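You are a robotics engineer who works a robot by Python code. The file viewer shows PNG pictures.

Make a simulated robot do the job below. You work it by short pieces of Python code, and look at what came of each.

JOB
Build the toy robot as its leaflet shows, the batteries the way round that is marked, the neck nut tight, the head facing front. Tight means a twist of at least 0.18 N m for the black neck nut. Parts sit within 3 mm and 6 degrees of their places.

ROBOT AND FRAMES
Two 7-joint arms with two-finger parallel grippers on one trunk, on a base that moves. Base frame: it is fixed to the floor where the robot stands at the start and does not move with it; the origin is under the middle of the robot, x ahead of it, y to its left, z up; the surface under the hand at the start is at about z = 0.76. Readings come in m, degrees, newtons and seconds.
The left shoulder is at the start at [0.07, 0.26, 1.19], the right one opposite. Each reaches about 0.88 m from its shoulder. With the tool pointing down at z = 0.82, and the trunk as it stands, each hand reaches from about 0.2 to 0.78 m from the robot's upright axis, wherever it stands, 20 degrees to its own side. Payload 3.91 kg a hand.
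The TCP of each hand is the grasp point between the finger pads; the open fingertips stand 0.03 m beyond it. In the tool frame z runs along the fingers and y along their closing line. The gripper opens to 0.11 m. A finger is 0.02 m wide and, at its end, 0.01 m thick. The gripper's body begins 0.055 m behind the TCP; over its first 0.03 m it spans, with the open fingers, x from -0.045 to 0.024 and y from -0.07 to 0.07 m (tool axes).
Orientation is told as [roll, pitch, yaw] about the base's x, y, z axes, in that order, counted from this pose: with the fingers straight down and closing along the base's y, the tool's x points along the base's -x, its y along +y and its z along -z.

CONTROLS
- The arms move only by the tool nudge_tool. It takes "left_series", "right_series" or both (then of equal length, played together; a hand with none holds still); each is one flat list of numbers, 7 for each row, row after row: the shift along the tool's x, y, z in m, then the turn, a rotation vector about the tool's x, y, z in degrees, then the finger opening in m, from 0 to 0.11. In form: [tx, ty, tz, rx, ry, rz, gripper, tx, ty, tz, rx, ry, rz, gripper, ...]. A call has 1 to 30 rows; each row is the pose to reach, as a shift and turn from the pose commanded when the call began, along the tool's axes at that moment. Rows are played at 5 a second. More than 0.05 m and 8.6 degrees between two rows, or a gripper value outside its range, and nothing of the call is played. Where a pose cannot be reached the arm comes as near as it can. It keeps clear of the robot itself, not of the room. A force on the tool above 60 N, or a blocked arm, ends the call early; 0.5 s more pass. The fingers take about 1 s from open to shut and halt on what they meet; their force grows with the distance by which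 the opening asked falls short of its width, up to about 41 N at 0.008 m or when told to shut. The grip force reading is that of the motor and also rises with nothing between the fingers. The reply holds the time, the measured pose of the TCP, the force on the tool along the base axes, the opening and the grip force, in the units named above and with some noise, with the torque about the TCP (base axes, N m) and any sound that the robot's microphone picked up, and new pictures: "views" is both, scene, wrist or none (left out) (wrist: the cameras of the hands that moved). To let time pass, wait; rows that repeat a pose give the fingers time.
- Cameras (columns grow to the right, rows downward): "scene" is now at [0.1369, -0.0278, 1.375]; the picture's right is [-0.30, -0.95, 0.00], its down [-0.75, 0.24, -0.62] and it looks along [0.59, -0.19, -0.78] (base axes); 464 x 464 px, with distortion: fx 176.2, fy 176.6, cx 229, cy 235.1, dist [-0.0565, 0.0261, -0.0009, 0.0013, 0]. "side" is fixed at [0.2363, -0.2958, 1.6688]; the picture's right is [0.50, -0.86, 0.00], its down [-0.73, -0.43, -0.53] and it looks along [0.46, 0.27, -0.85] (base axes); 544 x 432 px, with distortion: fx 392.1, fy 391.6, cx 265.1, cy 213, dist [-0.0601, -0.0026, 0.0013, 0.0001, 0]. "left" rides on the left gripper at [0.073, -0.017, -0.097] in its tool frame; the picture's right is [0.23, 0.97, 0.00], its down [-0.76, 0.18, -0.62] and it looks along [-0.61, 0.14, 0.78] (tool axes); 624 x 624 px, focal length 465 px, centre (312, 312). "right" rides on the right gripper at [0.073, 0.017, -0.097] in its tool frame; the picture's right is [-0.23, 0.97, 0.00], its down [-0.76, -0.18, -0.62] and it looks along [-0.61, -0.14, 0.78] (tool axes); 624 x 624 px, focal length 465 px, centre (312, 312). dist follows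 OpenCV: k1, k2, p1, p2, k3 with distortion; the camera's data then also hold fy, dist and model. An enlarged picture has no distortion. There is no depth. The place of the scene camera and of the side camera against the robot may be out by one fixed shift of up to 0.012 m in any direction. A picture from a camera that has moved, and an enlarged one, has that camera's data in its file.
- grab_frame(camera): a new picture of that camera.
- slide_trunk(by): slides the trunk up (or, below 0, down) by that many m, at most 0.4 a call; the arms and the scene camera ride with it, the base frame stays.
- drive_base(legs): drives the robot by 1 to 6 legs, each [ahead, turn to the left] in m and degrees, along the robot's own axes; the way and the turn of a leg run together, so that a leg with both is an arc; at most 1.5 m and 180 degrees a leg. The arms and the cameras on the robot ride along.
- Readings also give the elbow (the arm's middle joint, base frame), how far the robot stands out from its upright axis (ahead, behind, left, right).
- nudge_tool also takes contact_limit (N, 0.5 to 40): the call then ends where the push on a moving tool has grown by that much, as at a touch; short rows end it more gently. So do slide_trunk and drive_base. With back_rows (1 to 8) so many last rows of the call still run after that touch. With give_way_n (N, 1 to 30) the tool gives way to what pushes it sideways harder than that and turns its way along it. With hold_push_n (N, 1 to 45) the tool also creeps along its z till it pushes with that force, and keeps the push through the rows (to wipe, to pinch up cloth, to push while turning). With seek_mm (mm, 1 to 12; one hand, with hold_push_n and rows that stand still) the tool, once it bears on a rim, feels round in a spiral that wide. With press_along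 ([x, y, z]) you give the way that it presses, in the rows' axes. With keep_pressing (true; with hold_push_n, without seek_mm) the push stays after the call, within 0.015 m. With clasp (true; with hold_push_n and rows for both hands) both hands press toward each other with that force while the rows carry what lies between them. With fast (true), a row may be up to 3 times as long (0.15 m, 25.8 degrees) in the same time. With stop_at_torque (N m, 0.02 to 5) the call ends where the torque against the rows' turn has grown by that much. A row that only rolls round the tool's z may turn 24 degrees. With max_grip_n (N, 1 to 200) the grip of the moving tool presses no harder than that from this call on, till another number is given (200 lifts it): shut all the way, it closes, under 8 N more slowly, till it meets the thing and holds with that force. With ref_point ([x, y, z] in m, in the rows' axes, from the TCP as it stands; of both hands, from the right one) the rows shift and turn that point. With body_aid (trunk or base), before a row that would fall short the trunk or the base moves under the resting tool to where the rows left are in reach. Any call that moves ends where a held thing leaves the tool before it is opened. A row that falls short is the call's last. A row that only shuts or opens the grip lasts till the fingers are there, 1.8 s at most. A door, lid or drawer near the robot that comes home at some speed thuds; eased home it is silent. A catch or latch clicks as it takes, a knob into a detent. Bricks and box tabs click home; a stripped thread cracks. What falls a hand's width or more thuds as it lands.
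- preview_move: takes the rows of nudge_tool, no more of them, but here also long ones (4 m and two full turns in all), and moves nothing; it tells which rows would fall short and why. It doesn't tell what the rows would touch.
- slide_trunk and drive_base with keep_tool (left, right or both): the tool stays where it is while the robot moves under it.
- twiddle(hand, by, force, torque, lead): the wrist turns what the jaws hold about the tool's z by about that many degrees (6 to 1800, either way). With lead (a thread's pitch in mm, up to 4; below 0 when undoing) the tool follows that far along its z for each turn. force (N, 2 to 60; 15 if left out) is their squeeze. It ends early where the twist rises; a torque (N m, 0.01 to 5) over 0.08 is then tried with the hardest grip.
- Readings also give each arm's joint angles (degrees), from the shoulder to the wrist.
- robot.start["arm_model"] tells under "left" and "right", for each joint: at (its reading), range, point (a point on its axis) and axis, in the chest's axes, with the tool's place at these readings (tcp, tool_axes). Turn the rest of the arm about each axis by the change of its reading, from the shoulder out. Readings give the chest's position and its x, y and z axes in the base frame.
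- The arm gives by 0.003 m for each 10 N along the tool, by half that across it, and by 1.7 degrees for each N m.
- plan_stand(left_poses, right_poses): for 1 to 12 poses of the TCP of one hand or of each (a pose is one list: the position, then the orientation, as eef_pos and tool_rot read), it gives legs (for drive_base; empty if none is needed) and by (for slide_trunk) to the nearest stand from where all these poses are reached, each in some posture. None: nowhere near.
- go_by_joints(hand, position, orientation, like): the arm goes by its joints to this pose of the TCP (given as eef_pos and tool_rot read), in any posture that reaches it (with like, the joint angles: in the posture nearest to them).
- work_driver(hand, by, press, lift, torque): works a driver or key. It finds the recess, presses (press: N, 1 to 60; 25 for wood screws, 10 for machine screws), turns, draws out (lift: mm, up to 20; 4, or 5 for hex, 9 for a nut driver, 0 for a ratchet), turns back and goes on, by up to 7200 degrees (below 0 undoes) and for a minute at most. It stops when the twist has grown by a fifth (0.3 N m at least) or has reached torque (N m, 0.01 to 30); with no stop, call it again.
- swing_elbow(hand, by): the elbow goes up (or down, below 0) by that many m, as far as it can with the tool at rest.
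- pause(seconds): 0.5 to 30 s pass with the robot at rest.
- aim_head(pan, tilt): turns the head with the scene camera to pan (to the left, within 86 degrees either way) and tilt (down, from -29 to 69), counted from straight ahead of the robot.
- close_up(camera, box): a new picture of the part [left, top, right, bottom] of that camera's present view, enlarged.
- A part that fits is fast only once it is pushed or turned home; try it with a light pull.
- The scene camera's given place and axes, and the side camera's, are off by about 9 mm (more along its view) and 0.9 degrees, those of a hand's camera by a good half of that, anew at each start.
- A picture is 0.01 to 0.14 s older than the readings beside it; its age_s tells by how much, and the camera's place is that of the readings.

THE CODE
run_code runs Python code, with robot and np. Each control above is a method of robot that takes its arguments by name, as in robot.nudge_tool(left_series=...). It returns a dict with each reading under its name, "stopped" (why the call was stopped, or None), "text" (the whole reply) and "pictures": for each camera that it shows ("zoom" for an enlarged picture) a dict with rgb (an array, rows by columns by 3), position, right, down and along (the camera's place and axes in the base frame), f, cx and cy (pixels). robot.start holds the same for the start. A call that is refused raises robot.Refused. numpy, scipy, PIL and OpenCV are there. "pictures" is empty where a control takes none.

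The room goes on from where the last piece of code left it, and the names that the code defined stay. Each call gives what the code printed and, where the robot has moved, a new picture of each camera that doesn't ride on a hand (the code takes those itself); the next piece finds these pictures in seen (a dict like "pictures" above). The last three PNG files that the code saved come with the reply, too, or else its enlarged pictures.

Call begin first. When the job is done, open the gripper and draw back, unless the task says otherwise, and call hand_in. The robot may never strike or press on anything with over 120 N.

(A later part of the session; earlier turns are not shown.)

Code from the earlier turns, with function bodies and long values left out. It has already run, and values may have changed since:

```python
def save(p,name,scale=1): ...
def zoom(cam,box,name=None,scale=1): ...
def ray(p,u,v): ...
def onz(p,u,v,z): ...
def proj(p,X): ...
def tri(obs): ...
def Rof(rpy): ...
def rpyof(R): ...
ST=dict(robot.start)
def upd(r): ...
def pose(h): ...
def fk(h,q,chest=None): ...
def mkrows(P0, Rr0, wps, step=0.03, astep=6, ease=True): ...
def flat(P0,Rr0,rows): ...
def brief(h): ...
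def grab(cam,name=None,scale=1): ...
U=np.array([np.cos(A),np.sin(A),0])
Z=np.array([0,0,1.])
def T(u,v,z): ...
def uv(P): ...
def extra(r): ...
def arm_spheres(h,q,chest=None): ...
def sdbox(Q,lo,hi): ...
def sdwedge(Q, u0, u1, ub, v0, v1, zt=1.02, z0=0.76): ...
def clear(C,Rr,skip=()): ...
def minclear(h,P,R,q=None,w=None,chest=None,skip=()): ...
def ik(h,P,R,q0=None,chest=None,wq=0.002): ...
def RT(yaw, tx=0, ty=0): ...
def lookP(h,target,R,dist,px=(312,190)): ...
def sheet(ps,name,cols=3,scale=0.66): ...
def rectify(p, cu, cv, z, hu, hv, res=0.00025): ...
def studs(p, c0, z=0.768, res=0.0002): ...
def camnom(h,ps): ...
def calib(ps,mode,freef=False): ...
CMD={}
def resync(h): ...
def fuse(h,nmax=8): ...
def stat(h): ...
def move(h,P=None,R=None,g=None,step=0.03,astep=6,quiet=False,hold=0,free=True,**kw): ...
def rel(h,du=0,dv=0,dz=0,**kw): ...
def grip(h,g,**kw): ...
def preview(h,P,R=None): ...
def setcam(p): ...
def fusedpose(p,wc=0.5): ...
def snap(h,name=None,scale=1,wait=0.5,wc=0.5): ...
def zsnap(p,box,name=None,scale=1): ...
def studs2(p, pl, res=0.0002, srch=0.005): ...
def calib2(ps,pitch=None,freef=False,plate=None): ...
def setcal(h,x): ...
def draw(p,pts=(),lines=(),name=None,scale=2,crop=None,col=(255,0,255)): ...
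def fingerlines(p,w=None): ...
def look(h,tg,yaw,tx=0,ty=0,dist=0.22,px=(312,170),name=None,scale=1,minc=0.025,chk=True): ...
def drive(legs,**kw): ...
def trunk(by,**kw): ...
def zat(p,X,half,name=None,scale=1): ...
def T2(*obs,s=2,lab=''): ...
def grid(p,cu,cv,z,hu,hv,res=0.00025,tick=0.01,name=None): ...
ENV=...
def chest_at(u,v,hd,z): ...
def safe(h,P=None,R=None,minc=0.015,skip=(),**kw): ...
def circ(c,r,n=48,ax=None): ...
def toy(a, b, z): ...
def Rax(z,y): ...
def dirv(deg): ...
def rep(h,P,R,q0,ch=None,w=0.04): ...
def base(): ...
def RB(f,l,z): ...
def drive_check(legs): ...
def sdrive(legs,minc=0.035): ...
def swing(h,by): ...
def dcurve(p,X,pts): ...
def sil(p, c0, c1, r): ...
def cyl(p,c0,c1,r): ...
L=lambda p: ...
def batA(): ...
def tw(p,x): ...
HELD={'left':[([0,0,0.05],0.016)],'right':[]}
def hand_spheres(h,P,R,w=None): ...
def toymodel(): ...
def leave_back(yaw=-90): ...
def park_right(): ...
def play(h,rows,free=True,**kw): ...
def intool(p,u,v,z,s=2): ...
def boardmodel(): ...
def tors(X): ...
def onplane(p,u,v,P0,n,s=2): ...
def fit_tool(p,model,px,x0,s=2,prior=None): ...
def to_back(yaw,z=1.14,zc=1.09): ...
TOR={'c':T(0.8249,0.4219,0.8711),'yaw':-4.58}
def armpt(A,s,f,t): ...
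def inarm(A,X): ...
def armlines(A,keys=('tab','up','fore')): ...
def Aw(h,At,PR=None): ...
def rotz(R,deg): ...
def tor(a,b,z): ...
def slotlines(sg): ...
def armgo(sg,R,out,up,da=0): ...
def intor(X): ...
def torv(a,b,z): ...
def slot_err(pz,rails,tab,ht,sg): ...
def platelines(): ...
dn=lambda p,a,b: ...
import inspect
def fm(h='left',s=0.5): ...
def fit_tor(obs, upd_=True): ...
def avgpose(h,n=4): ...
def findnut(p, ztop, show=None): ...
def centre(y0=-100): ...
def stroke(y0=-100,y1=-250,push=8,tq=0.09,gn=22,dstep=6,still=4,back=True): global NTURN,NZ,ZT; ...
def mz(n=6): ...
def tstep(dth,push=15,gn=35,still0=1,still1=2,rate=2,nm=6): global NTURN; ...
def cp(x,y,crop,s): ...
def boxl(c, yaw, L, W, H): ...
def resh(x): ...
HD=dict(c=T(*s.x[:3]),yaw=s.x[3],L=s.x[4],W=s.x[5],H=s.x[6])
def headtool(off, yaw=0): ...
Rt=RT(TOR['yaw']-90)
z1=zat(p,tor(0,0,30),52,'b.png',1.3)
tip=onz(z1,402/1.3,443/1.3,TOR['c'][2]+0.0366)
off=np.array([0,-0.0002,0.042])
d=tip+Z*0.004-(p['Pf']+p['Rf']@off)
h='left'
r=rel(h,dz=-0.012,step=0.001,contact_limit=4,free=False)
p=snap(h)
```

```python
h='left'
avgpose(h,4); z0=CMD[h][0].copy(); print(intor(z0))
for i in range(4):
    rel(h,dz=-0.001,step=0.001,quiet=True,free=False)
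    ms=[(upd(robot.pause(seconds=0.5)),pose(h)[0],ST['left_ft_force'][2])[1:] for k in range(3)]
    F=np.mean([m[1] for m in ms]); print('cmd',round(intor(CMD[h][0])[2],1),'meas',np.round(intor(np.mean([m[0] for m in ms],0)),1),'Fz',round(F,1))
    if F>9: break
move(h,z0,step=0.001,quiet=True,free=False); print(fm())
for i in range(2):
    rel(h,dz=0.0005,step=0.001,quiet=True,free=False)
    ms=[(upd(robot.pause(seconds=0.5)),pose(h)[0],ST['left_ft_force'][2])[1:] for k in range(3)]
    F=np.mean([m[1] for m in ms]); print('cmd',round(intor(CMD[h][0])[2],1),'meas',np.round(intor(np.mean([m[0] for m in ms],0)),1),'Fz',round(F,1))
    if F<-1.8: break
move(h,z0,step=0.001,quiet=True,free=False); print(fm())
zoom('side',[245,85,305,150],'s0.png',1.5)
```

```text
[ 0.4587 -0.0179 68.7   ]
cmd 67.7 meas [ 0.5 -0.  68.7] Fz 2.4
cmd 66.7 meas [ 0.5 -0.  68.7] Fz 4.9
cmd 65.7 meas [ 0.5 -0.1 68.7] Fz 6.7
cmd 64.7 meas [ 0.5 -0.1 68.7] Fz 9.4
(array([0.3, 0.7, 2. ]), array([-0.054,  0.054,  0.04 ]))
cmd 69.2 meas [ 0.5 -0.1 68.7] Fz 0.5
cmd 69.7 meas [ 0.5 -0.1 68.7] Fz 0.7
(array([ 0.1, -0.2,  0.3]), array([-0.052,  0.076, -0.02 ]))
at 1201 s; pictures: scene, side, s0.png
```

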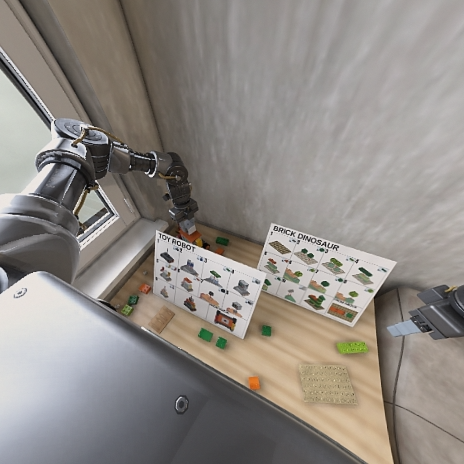

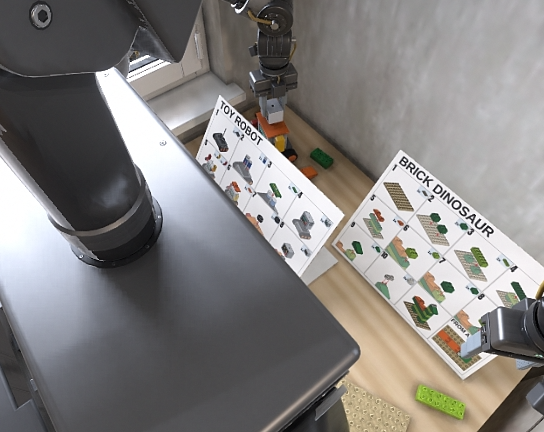

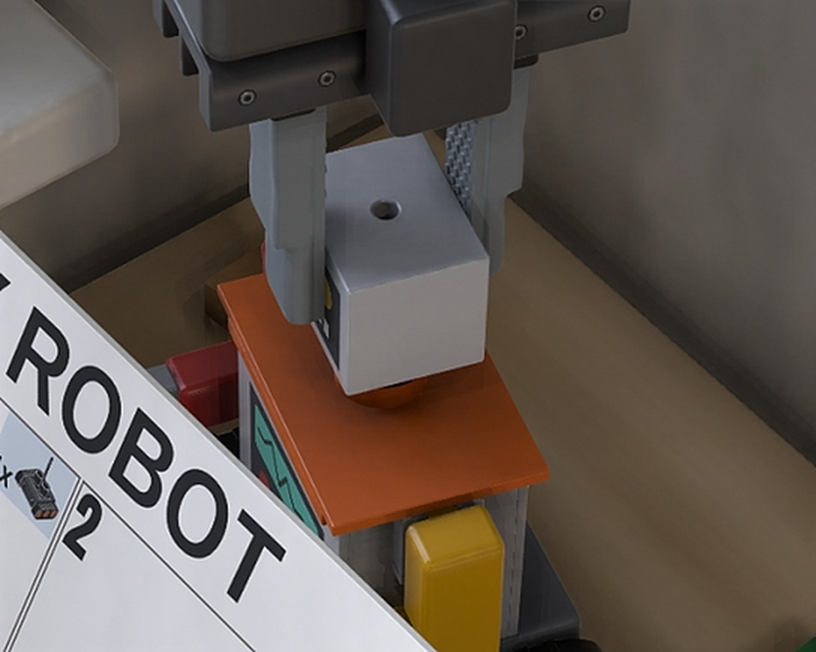

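```python
h='left'
move(h,z0+Z*0.001,step=0.001,quiet=True,free=False)
for i in range(3):
    rel(h,dz=0.0005,step=0.001,quiet=True,free=False)
    ms=[(upd(robot.pause(seconds=0.5)),pose(h)[0],ST['left_ft_force'][2])[1:] for k in range(4)]
    F=np.mean([m[1] for m in ms]); print('cmd',round(intor(CMD[h][0])[2],1),'meas',np.round(intor(np.mean([m[0] for m in ms],0)),1),'Fz',round(F,1))
    if F<-1.7: break
move(h,z0+Z*0.0003,step=0.001,quiet=True,free=False); print(fm())
```

```text
cmd 70.2 meas [ 0.6 -0.  68.7] Fz -2.6
(array([-0.6, -1.2,  0. ]), array([-0.078,  0.087,  0.03 ]))
at 1205 s; pictures: scene, side
```

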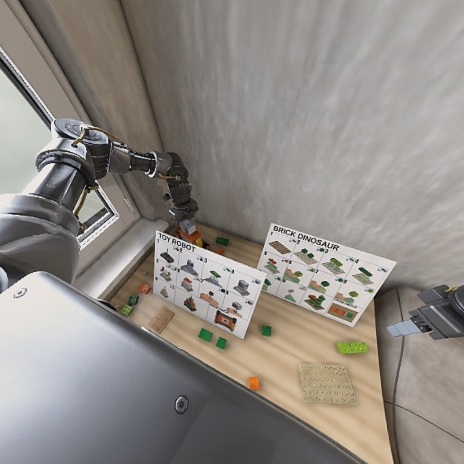

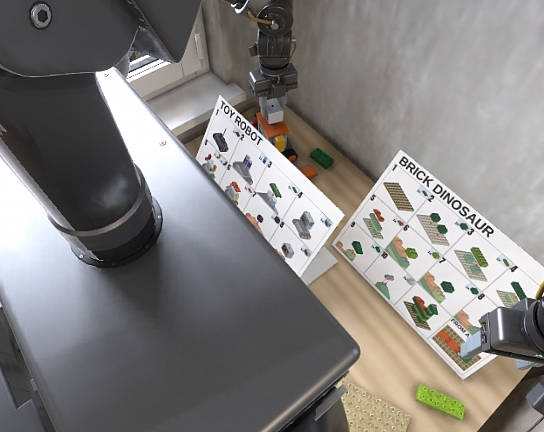

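```python
h='left'
grip(h,0.066); HELD['left']=[]
rel(h,dz=0.045,step=0.01,quiet=True); avgpose(h,4)
def headl(yaw=0,dz=63.7): return boxl(tor(0,0,dz),TOR['yaw']+180+yaw,HD['L'],HD['W'],HD['H'])
pa=snap(h); draw(pa,lines=platelines()[:1]+headl(),name='a.png',scale=3,crop=(170,10,500,340))
safe(h,tor(0,0,115),RT(-198),hold=1); avgpose(h,4)
pb=snap(h); draw(pb,lines=platelines()[:1]+headl(),name='b.png',scale=3,crop=(150,30,500,340))
zoom('side',[245,85,305,150],'s0.png',1.5)
```

```text
left uv [0.8249 0.4216 0.9396] cmd [0.8247 0.4217 0.9401] rot [0.2, 0.1, -130.5] F [ 0.4 -0.3  0. ] M [-0.01 -0.    0.  ] w 0.0656 gf 0.0 q [  94   44 -125   83  -58    7   21]
left uv [0.8259 0.4209 0.9854] cmd [0.8246 0.4217 0.986 ] rot [-0.1, 0.0, 139.6] F [ 0.4 -0.4  0.9] M [ 0.01  0.   -0.01] w 0.0656 gf 0.1 q [ 100   46 -126   86  -62    9  -67]
   planned clearance (0.037, 'hand toyleaf') now hand back 0.05 arm wall 0.108
at 1216 s; pictures: scene, side, a.png, b.png, s0.png
```

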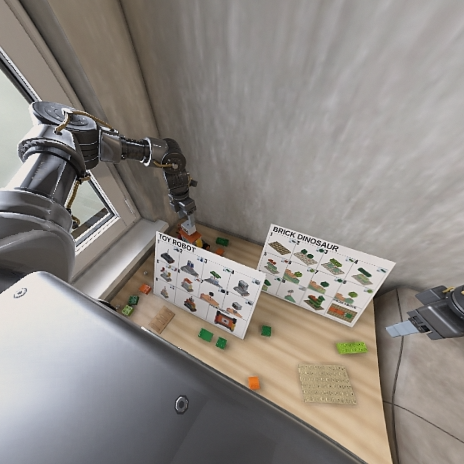

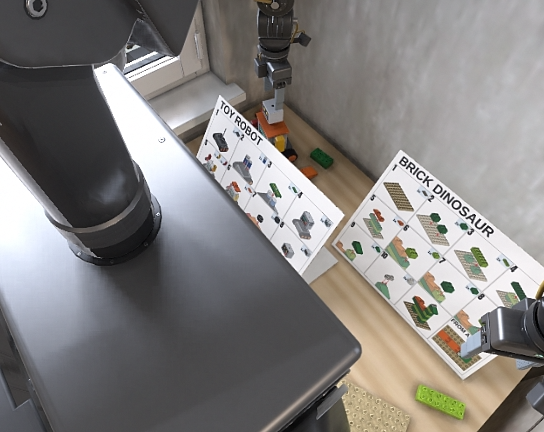

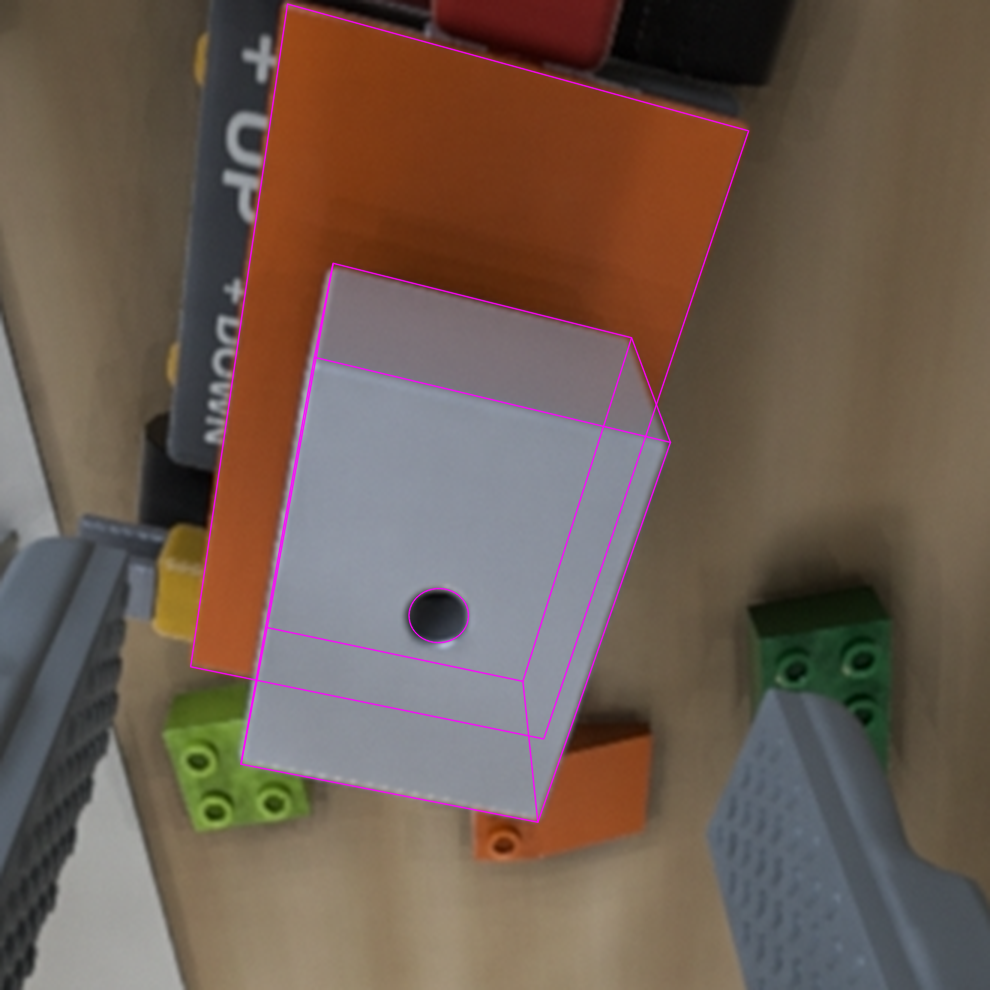

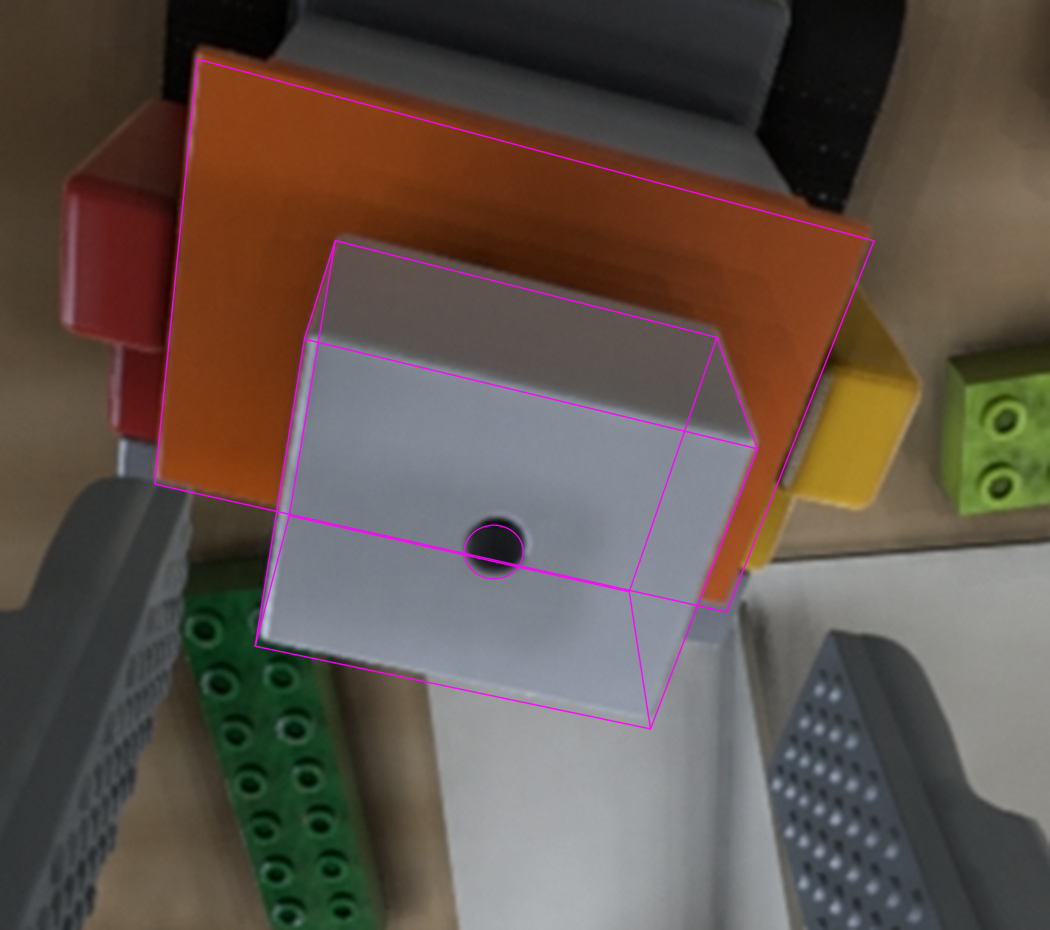

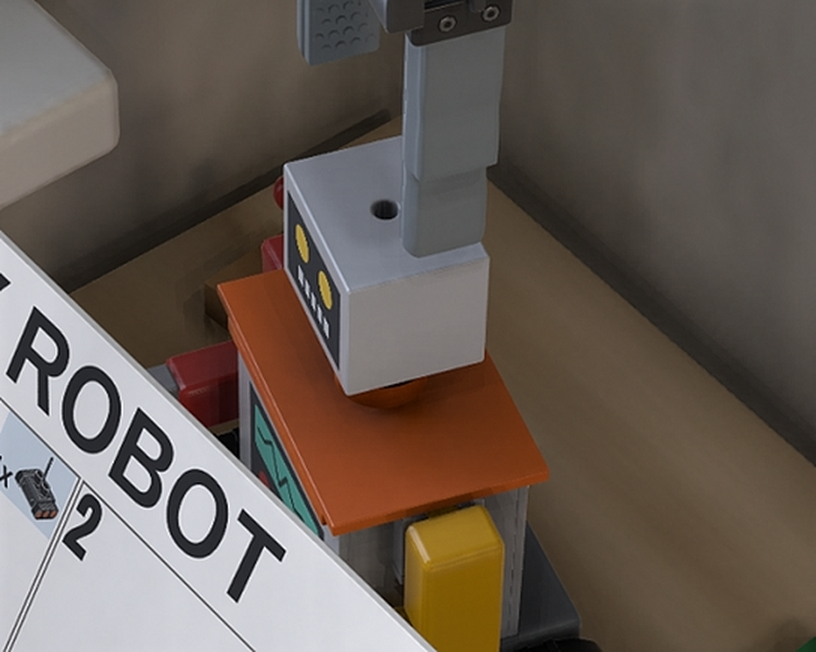

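```python
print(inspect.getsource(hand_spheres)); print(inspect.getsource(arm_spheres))
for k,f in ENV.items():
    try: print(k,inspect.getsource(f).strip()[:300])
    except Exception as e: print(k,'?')
h='left'
safe(h,T(0.86,0.47,1.0),RT(-250),hold=1); avgpose(h,3)
qa=snap(h,'a.png',1.5)
```

```text
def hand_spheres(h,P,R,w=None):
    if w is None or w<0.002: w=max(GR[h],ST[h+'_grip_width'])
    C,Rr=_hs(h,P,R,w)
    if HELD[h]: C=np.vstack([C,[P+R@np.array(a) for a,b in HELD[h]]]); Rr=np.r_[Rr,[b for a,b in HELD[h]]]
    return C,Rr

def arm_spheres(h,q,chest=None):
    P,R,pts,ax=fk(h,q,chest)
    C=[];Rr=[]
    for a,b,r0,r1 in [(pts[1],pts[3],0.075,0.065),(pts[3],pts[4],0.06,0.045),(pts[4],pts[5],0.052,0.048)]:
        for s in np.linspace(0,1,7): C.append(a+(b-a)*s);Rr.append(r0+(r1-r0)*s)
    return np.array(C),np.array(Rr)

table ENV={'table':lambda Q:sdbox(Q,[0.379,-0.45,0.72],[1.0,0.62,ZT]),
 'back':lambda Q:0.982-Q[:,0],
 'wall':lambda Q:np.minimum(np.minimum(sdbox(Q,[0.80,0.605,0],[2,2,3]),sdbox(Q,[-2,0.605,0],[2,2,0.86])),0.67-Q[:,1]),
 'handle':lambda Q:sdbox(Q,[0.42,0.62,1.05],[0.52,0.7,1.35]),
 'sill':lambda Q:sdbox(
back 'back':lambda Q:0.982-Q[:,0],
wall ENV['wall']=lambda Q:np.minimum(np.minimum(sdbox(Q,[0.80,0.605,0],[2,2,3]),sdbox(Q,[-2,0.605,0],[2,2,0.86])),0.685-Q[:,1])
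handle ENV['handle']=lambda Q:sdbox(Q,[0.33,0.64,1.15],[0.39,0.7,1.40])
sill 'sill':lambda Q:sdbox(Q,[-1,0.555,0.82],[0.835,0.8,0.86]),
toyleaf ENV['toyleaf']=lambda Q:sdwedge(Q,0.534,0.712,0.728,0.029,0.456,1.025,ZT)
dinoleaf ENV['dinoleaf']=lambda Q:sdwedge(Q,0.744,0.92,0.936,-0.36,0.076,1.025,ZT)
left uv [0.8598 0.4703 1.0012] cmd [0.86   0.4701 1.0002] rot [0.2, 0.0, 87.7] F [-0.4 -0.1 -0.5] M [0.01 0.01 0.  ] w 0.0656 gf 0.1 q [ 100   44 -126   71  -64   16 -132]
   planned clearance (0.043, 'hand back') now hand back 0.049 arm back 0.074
at 1220 s; pictures: scene, side, a.png
```

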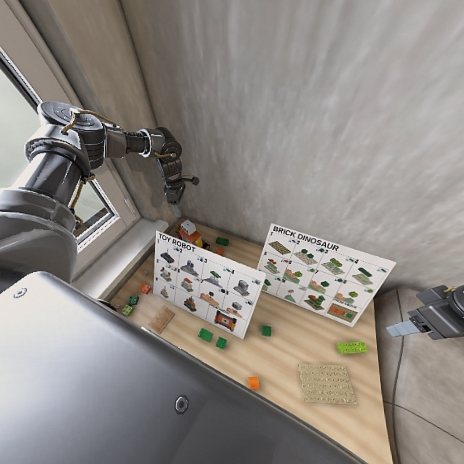

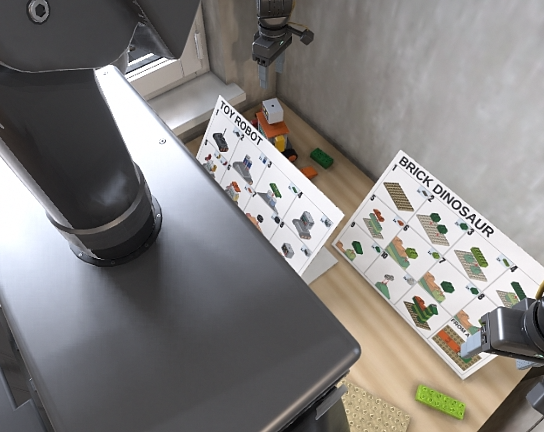

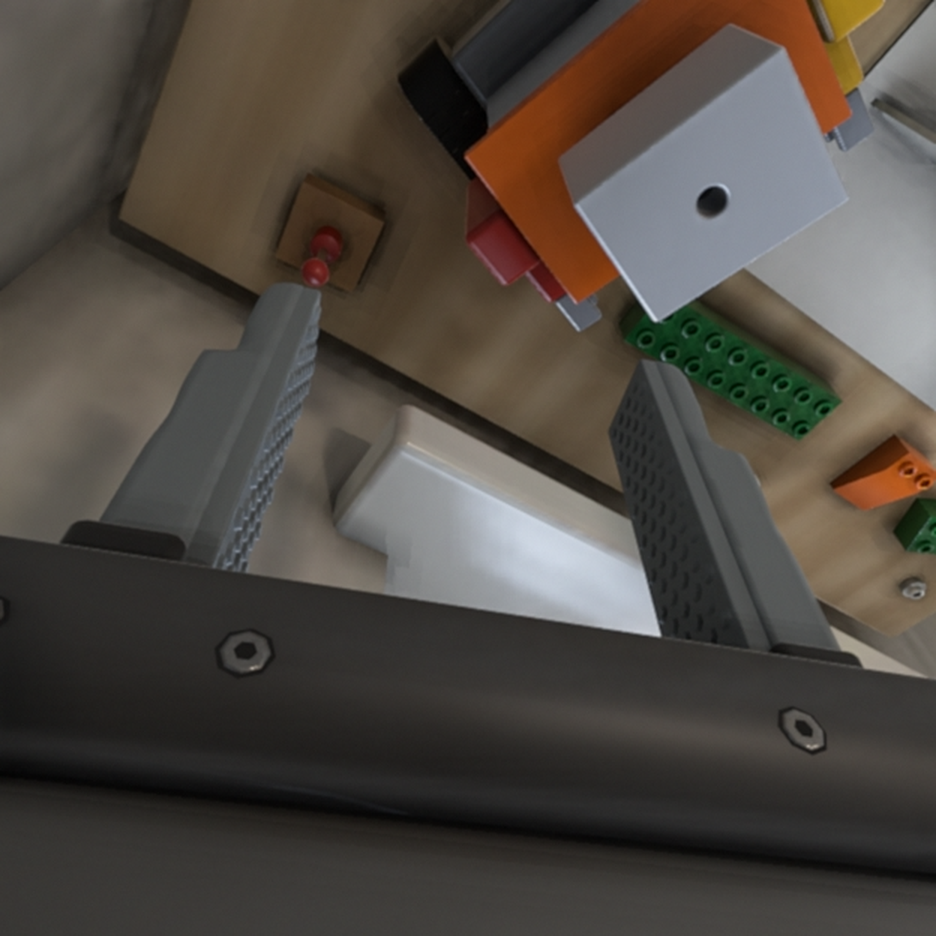

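```python
h='left'
safe(h,T(0.845,0.505,0.99),RT(-290),g=0.10,hold=1); avgpose(h,3)
qb=snap(h,'b.png',1.5)
```

```text
left uv [0.8447 0.506  0.9898] cmd [0.8449 0.5052 0.9899] rot [-0.1, 0.0, 47.9] F [0.3 0.  0.1] M [-0.06 -0.02  0.01] w 0.0996 gf 0.1 q [ 100   47 -131   71  -60   17 -174]
   planned clearance (0.035, 'hand wall') now hand wall 0.034 arm wall 0.053
at 1224 s; pictures: scene, side, b.png
```

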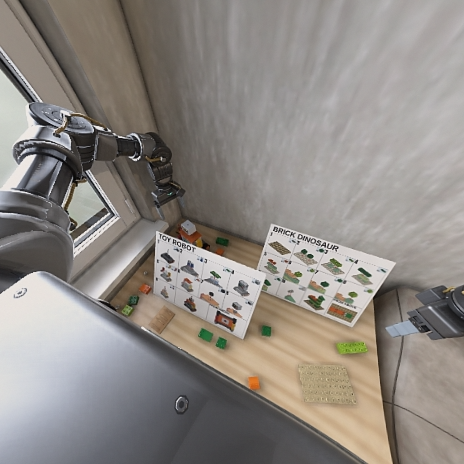

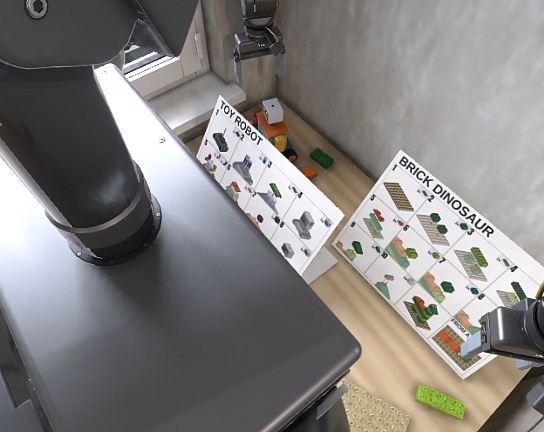

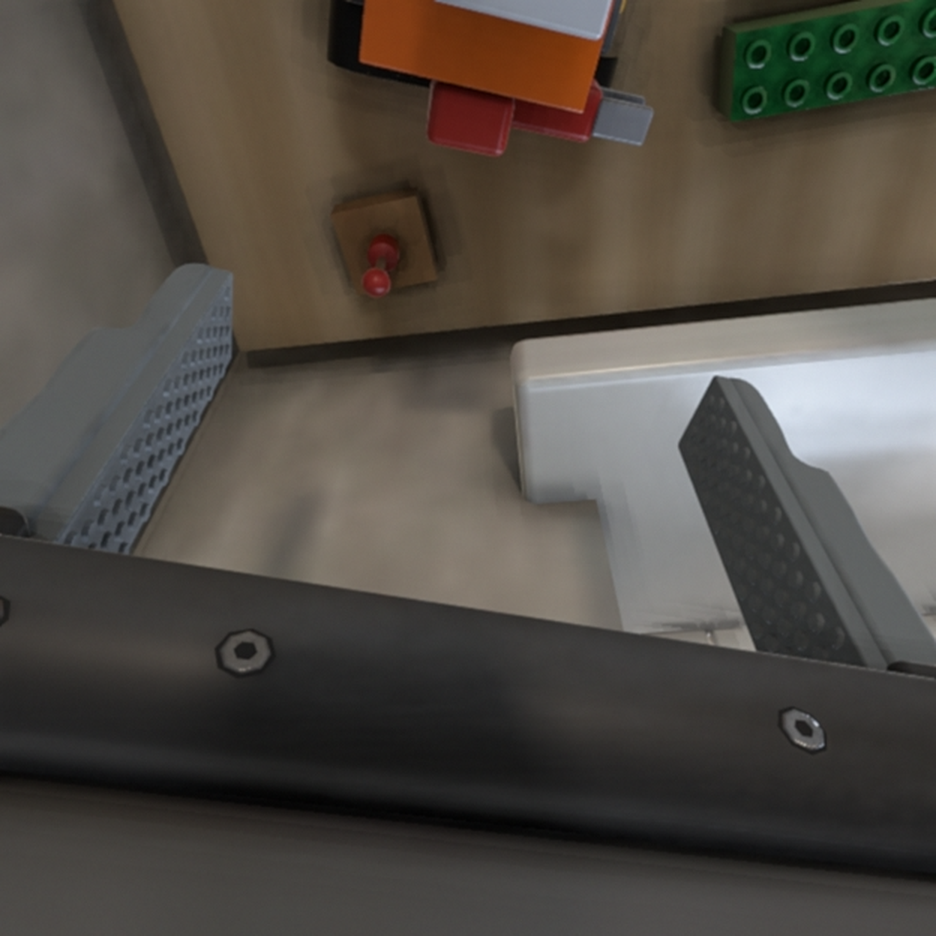

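```python
for k,(a_,b_) in dict(ball=((316,272),(377,282)),sillfront=((404,446),(525,382)),sillwall=((337,526),(527,500)),reveal=((388,555),(597,500)),tabcorner=((118,218),(240,351)),sillbot=((408,405),(514,343)),redarm=((505,287),(505,157))).items():
    T2((qa,*a_,1.5),(qb,*b_,1.5),lab=k)
def toysd(Q):
    # Q in the table frame
    c=uv(TOR['c']); a=np.radians(TOR['yaw']); d=Q-c
    L=np.c_[d[:,0]*np.cos(a)+d[:,1]*np.sin(a),-d[:,0]*np.sin(a)+d[:,1]*np.cos(a),d[:,2]]
    B=[([-0.032,-0.05,-0.11],[0.032,0.05,0.003]),([-0.02,-0.026,0],[0.02,0.026,0.064]),([-0.011,-0.071,-0.06],[0.011,0.071,-0.003]),([-0.062,-0.071,-0.06],[0.011,0.071,-0.03]),([-0.055,-0.062,-0.11],[0.055,0.062,-0.065])]
    return np.min([sdbox(L,a_,b_) for a_,b_ in B],0)
ENV['toy']=toysd
ANT=T(0.8897,0.5469,0.7745)
out=[]
for yaw in range(-180,-301,-5):
    for ty in range(-30,31,5):
        R=RT(yaw,0,ty); G=ANT+Z*0.008   # grip point on the collar
        P=G-R[:,2]*0.024
        cs={}
        for dz in (0,0.015,0.03):
            c=clear(*hand_spheres('left',P+Z*dz,R,0.03),('table',))
            for k in c: cs[k]=min(cs.get(k,9),c[k])
        k=sorted(cs,key=cs.get)[:3]; out.append((cs[k[0]],yaw,ty,[(x,cs[x]) for x in k]))
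for o in sorted(out,reverse=True)[:25]: print(o)
print([o for o in out if o[2]==0])
```

```text
ball [0.8901 0.546  0.8146] [0.3 0.3]
sillfront [0.8332 0.5594 0.8827] [0.1 0.1]
sillwall [0.8361 0.6129 0.8831] [0.6 0.6]
reveal [0.8087 0.6174 0.882 ] [0.4 0.4]
tabcorner [0.9795 0.5965 0.7652] [0.1 0.1]
sillbot [0.8357 0.5552 0.8617] [0.4 0.4]
redarm [0.8335 0.4891 0.8675] [0.4 0.4]
(0.006, -270, -15, [('sill', 0.006), ('toy', 0.007), ('back', 0.02)])
(0.006, -275, -15, [('sill', 0.006), ('toy', 0.007), ('back', 0.02)])
(0.006, -275, -20, [('sill', 0.006), ('toy', 0.006), ('back', 0.02)])
(0.004, -265, -10, [('sill', 0.004), ('toy', 0.008), ('back', 0.017)])
(0.004, -270, -10, [('sill', 0.004), ('toy', 0.014), ('back', 0.02)])
(0.003, -260, -10, [('toy', 0.003), ('sill', 0.004), ('back', 0.015)])
(0.003, -275, -10, [('sill', 0.003), ('toy', 0.009), ('back', 0.019)])
(0.002, -255, -5, [('sill', 0.002), ('wall', 0.004), ('toy', 0.006)])
(0.002, -260, -5, [('sill', 0.002), ('wall', 0.009), ('toy', 0.011)])
(0.002, -265, -5, [('sill', 0.002), ('wall', 0.014), ('toy', 0.016)])
(0.001, -265, -15, [('toy', 0.001), ('sill', 0.006), ('back', 0.017)])
(0.001, -270, -5, [('sill', 0.001), ('wall', 0.019), ('toy', 0.019)])
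(0.001, -270, -20, [('toy', 0.001), ('sill', 0.007), ('back', 0.02)])
(0.0, -250, -5, [('wall', 0.0), ('toy', 0.002), ('sill', 0.003)])
(0.0, -275, -5, [('sill', 0.0), ('toy', 0.013), ('wall', 0.014)])
(0.0, -275, -25, [('toy', 0.0), ('sill', 0.008), ('back', 0.021)])
(0.0, -280, -5, [('sill', 0.0), ('toy', 0.008), ('wall', 0.009)])
(0.0, -280, -10, [('sill', 0.0), ('toy', 0.003), ('wall', 0.017)])
(0.0, -285, -5, [('sill', 0.0), ('wall', 0.004), ('toy', 0.005)])
(0.0, -290, -5, [('wall', 0.0), ('sill', 0.0), ('toy', 0.001)])
(-0.001, -255, -10, [('toy', -0.001), ('sill', 0.005), ('wall', 0.012)])
(-0.001, -260, 0, [('sill', -0.001), ('wall', 0.001), ('toy', 0.018)])
(-0.001, -265, 0, [('sill', -0.001), ('wall', 0.006), ('back', 0.019)])
(-0.001, -270, 0, [('sill', -0.001), ('wall', 0.011), ('back', 0.02)])
(-0.001, -275, 0, [('sill', -0.001), ('wall', 0.006), ('back', 0.017)])
[(-0.014, -180, 0, [('back', -0.014), ('wall', -0.014), ('toy', -0.009)]), (-0.017, -185, 0, [('wall', -0.017), ('back', -0.015), ('toy', -0.008)]), (-0.019, -190, 0, [('wall', -0.019), ('back', -0.015), ('toy', -0.007)]), (-0.021, -195, 0, [('wall', -0.021), ('back', -0.015), ('toy', -0.005)]), (-0.022, -200, 0, [('wall', -0.022), ('back', -0.015), ('toy', -0.003)]), (-0.023, -205, 0, [('wall', -0.023), ('back', -0.014), ('toy', -0.002)]), (-0.023, -210, 0, [('wall', -0.023), ('back', -0.012), ('toy', 0.0)]), (-0.023, -215, 0, [('wall', -0.023), ('back', -0.009), ('toy', -0.001)]), (-0.022, -220, 0, [('wall', -0.022), ('back', -0.006), ('toy', -0.004)]), (-0.021, -225, 0, [('wall', -0.021), ('back', -0.003), ('toy', -0.003)]), (-0.019, -230, 0, [('wall', -0.019), ('toy', -0.002), ('back', 0.001)]), (-0.017, -235, 0, [('wall', -0.017), ('toy', 0.0), ('sill', 0.003)]), (-0.014, -240, 0, [('wall', -0.014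), ('sill', 0.002), ('toy', 0.002)]), (-0.011, -245, 0, [('wall', -0.011), ('sill', -0.0), ('toy', 0.005)]), (-0.007, -250, 0, [('wall', -0.007), ('sill', -0.001), ('toy', 0.009)]), (-0.003, -255, 0, [('wall', -0.003), ('sill', -0.001), ('toy', 0.013)]), (-0.001, -260, 0, [('sill', -0.001), ('wall', 0.001), ('toy', 0.018)]), (-0.001, -265, 0, [('sill', -0.001), ('wall', 0.006), ('back', 0.019)]), (-0.001, -270, 0, [('sill', -0.001), ('wall', 0.011), ('back', 0.02)]), (-0.001, -275, 0, [('sill', -0.001), ('wall', 0.006), ('back', 0.017)]), (-0.001, -280, 0, [('sill', -0.001), ('wall', 0.001), ('back', 0.015)]), (-0.003, -285, 0, [('wall', -0.003), ('sill', -0.001), ('back', 0.013)]), (-0.007, -290, 0, [('wall', -0.007), ('sill', -0.0), ('toy', 0.011)]), (-0.011, -295, 0, [('wall', -0.011), ('sill', -0.001), ('toy', 0.008)]), (-0.014, -300, 0, [('wall', -0.014), ('sill', -0.001), ('toy', 0.006)])]
at 1224 s; pictures: none, as the robot has not moved
```

```python
ENV['sill']=lambda Q:sdbox(Q,[-1,0.554,0.852],[0.838,0.8,0.885])
ENV['wall']=lambda Q:np.minimum(np.minimum(sdbox(Q,[0.805,0.610,0],[2,2,3]),sdbox(Q,[-2,0.610,0],[2,2,0.885])),0.685-Q[:,1])
def boxpts(lo,hi,s=0.005):
    g=[np.linspace(a,b,int((b-a)/s)+2) for a,b in zip(lo,hi)]
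    M=np.array(np.meshgrid(*g)).reshape(3,-1).T
    return M[np.any((np.abs(M-lo)<1e-9)|(np.abs(M-hi)<1e-9),axis=1)]
BODY=boxpts(np.array([-0.045,-0.07,-0.115]),np.array([0.024,0.07,-0.055]))
def bodyclear(P,R): return clear(P+BODY@R.T,np.zeros(len(BODY)))
BALL=T(0.8899,0.5465,0.8138)
out=[]
for yaw in range(-245,-286,-5):
    for ty in range(-25,1,5):
        R=RT(yaw,0,ty); P=BALL-R[:,2]*0.021
        cs={}
        for dz in (0,0.03):
            for c in (clear(*hand_spheres('left',P+Z*dz,R,0.03),('table',)),bodyclear(P+Z*dz,R)):
                for k in c: cs[k]=min(cs.get(k,9),c[k])
        k=sorted(cs,key=cs.get)[:3]; out.append((cs[k[0]],yaw,ty,[(x,cs[x]) for x in k]))
for o in sorted(out,reverse=True)[:10]: print(o)
print(ST['chest position'],base())
for yaw,ty in [(-270,-10),(-270,-15),(-265,-10)]:
    R=RT(yaw,0,ty); P=BALL-R[:,2]*0.021
    q=np.array(ST['left_joint angles'],float)
    for a,b,g in mkrows(*CMD['left'],[(P+Z*0.1,R,0),(P,R,0)],0.02,5): q,e1,e2=ik('left',a,b,q)
    c=clear(*arm_spheres('left',q)); print(yaw,ty,np.round(q),e1,e2,sorted(c.items(),key=lambda t:t[1])[:3]); print(preview('left',P,R))
```

```text
(0.01, -250, -10, [('back', 0.01), ('wall', 0.01), ('sill', 0.01)])
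(0.01, -260, -15, [('sill', 0.01), ('back', 0.013), ('toy', 0.013)])
(0.01, -270, -20, [('sill', 0.01), ('toy', 0.011), ('back', 0.02)])
(0.01, -275, -20, [('sill', 0.01), ('toy', 0.013), ('back', 0.02)])
(0.009, -255, -15, [('back', 0.009), ('sill', 0.012), ('toy', 0.013)])
(0.009, -260, -20, [('toy', 0.009), ('back', 0.011), ('sill', 0.014)])
(0.009, -265, -15, [('sill', 0.009), ('toy', 0.014), ('back', 0.016)])
(0.009, -265, -20, [('toy', 0.009), ('sill', 0.011), ('back', 0.016)])
(0.009, -270, -15, [('sill', 0.009), ('toy', 0.017), ('back', 0.02)])
(0.008, -255, -10, [('sill', 0.008), ('back', 0.012), ('wall', 0.015)])
[0.2569, -0.1044, 1.3249] (np.float64(0.278091999297419), np.float64(0.0020223567351724814), -0.1999999999999993)
-270 -10 [  71.   24. -145.   20.  -44.   35. -156.] 0.01208863383679798 0.0036376720721382526 [('back', 0.044), ('wall', 0.052), ('toy', 0.07)]
every row is in reach
-270 -15 [  72.   23. -142.   22.  -48.   27. -157.] 0.010286549502431346 0.0031658564888727993 [('back', 0.044), ('toy', 0.057), ('wall', 0.07)]
every row is in reach
-265 -10 [  69.   22. -146.   15.  -44.   39. -152.] 0.8131519411887829 0.2659003701775184 [('back', 0.043), ('wall', 0.052), ('toyleaf', 0.064)]
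every row is in reach
at 1224 s; pictures: scene, side
```

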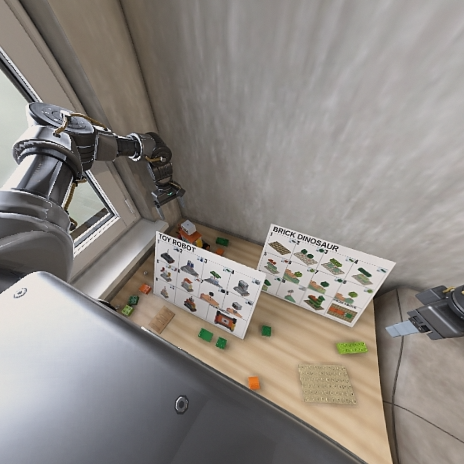

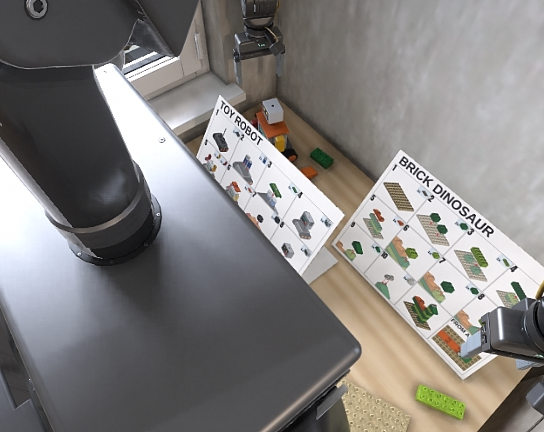

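```python
h='left'
safe(h,T(0.86,0.49,1.05),RT(-268,0,-15),g=0.03,quiet=True)
trunk(-0.04,contact_limit=10)
RA=RT(-268,0,-15); PA=BALL-RA[:,2]*0.021
def checkpath(P,R):
    worst={}
    for a,b,g in mkrows(*CMD['left'],[(P,R,0)],0.005,3):
        for k,v in bodyclear(a,b).items(): worst[k]=min(worst.get(k,9),v)
    return sorted(worst.items(),key=lambda t:t[1])[:3]
print(checkpath(PA+Z*0.12,RA))
safe(h,PA+Z*0.12,RA,minc=0.012,step=0.015)
print(checkpath(PA+Z*0.06,RA))
safe(h,PA+Z*0.06,RA,minc=0.012,step=0.005,contact_limit=5); avgpose(h,4)
qc=snap(h,'a.png',1.5)
zoom('side',[235,55,315,145],'s0.png',1.5)
```

```text
None  [0.2585, -0.1029, 1.2829] [-0.791, 0.149]
[('back', 0.02), ('wall', 0.037), ('toy', 0.082)]
left uv [0.8916 0.5437 0.954 ] cmd [0.8908 0.5424 0.954 ] rot [0.1, -14.7, 69.7] F [-0.1  0.6  0.7] M [-0.    0.03  0.02] w 0.0307 gf 0.0 q [  97   35 -135   53  -65   15 -157]
   planned clearance (0.019, 'hand back') now hand back 0.018 arm back 0.041
[('back', 0.019), ('wall', 0.036), ('toy', 0.049)]
left uv [0.8907 0.5413 0.8948] cmd [0.8903 0.5411 0.8943] rot [0.3, -15.1, 69.8] F [-0.9  0.3  0. ] M [ 0.01  0.03 -0.04] w 0.0307 gf 0.1 q [  89   33 -135   47  -60   15 -156]
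   planned clearance (0.018, 'hand back') now hand back 0.018 arm back 0.041
at 1236 s; pictures: scene, side, a.png, s0.png
```

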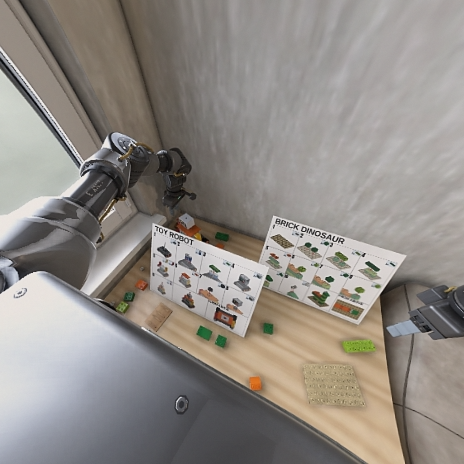

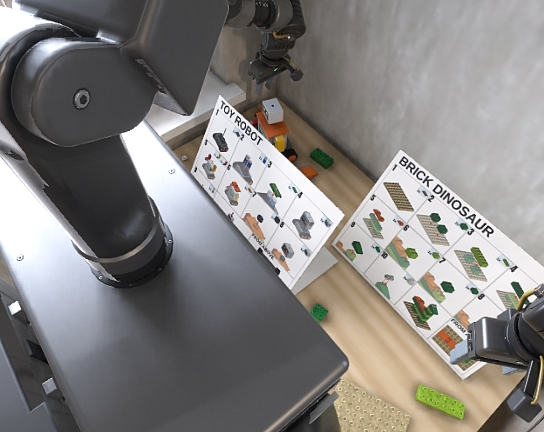

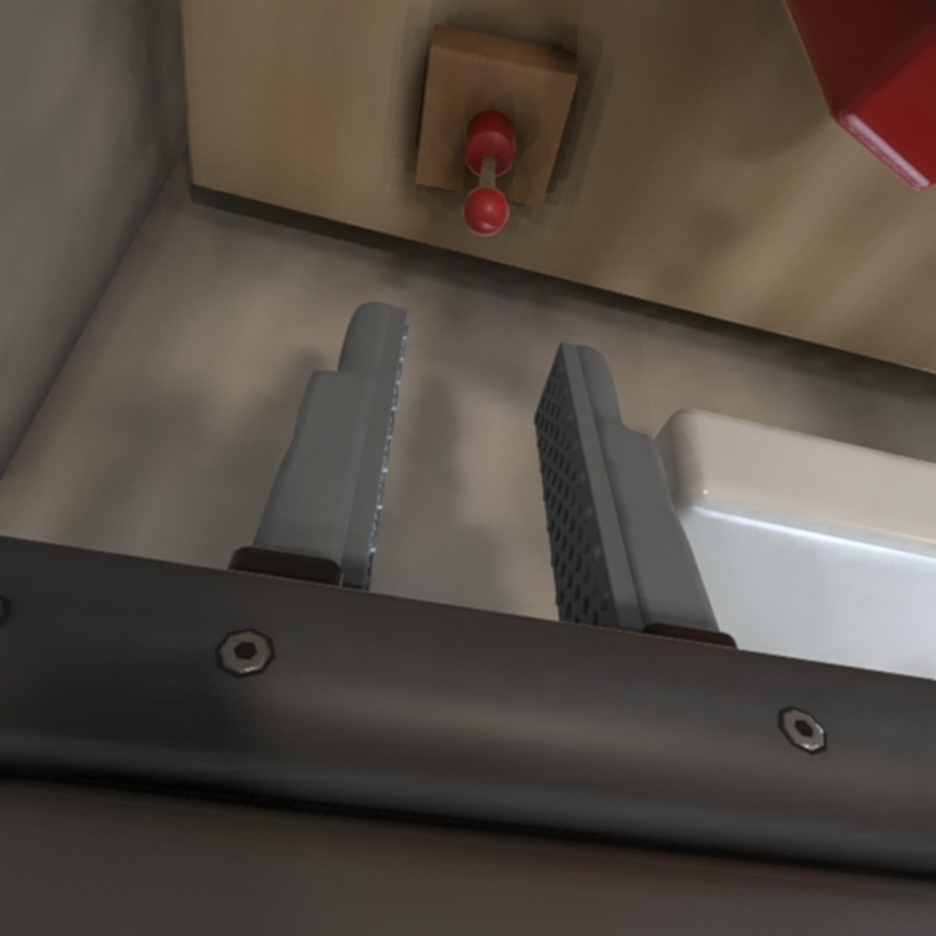

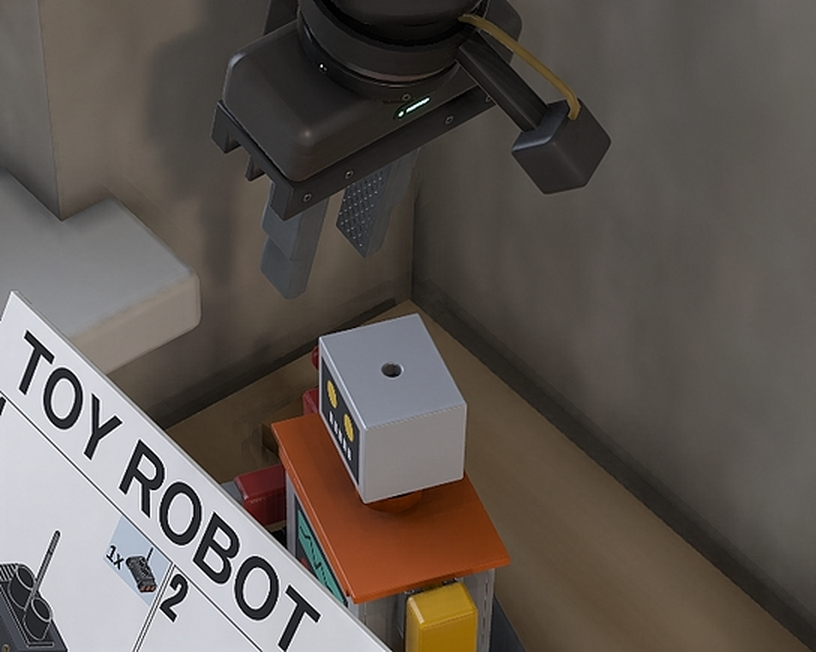

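```python
h='left'
z2=zat(qc,BALL-Z*0.018,52,'b.png',1.3)
B2=T2((qa,316,272,1.5),(qb,377,282,1.5),(qc,486.5,211,1.5),lab='ball')
def antl(B,ax=Z):
    e1=np.cross(ax,U); e1/=np.linalg.norm(e1); e2=np.cross(ax,e1)
    cr=lambda c,r:[c+r*(e1*np.cos(t)+e2*np.sin(t)) for t in np.linspace(0,6.2832,33)]
    return [[B,B-ax*0.050],cr(B,0.0055),cr(B-ax*0.027,0.007),cr(B-ax*0.0392,0.007)]
draw(z2,lines=antl(B2),name='b.png',scale=1.3)
print(checkpath(B2-RA[:,2]*0.021,RA))
```

```text
ball [0.8905 0.5467 0.8134] [0.6 0.1 0.5]
[('sill', 0.01), ('toy', 0.016), ('back', 0.019)]
at 1236 s; pictures: b.png
```

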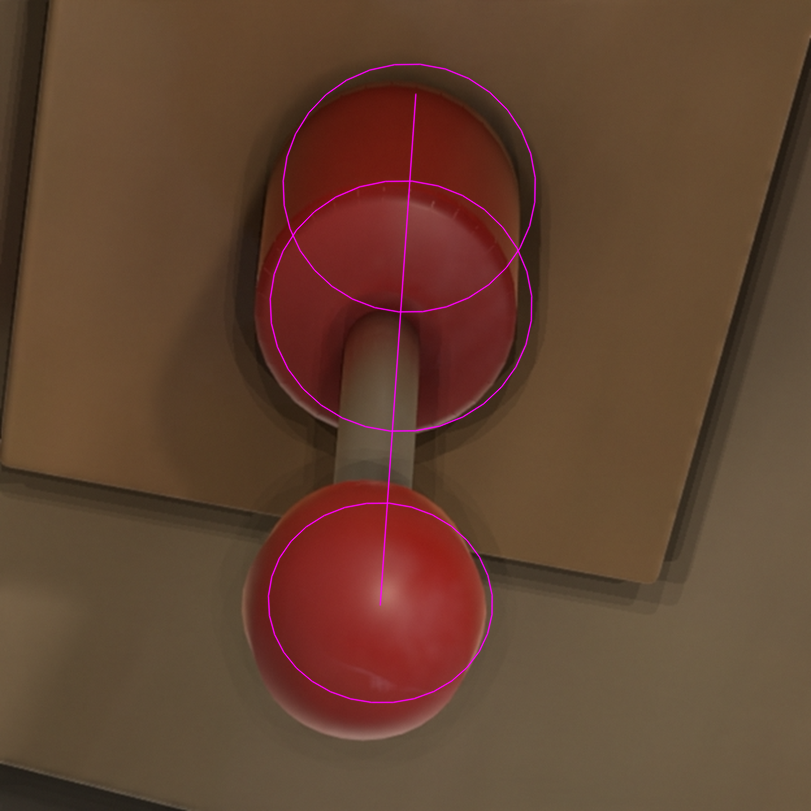

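```python
h='left'
B3=onz(z2,364.5/1.3,609/1.3,0.8134); print(uv(B3))
BALL=(B2+B3)/2; PA=BALL-RA[:,2]*0.021
safe(h,PA+Z*0.025,RA,minc=0.008,step=0.004,contact_limit=4,skip=('table',))
zoom('side',[235,70,315,160],'s0.png',1.5)
r=safe(h,PA,RA,minc=0.006,step=0.002,contact_limit=4,skip=('table',)); avgpose(h,3)
qd=snap(h,'a.png',1.5); print(fm())
z3=zat(qd,BALL-Z*0.015,90); draw(z3,lines=antl(BALL)+[[tw(qd,[0,-0.015,0.021]),tw(qd,[0,0.015,0.021])]],name='b.png',scale=1.3)
zoom('side',[235,70,315,160],'s0.png',1.5)
```

```text
[0.8911 0.5472 0.8134]
left uv [0.8906 0.5412 0.8577] cmd [0.8909 0.5415 0.8585] rot [-0.2, -14.9, 70.2] F [-0.7  0.7 -0.1] M [-0.01  0.02 -0.01] w 0.0307 gf 0.0 q [  84   31 -136   42  -56   16 -156]
   planned clearance (0.018, 'hand back') now hand back 0.018 arm back 0.042
left uv [0.8903 0.543  0.8333] cmd [0.8909 0.5418 0.8336] rot [-0.2, -14.9, 70.2] F [ 0.5 -0.9  0. ] M [ 0.02  0.01 -0.03] w 0.0307 gf 0.0 q [  80   28 -137   36  -54   19 -156]
   planned clearance (0.009, 'hand sill') now hand sill 0.008 arm back 0.042
(array([-0.8, -1.1, -0.1]), array([-0.015,  0.037, -0.03 ]))
at 1245 s; pictures: scene, side, a.png, b.png, s0.png
```

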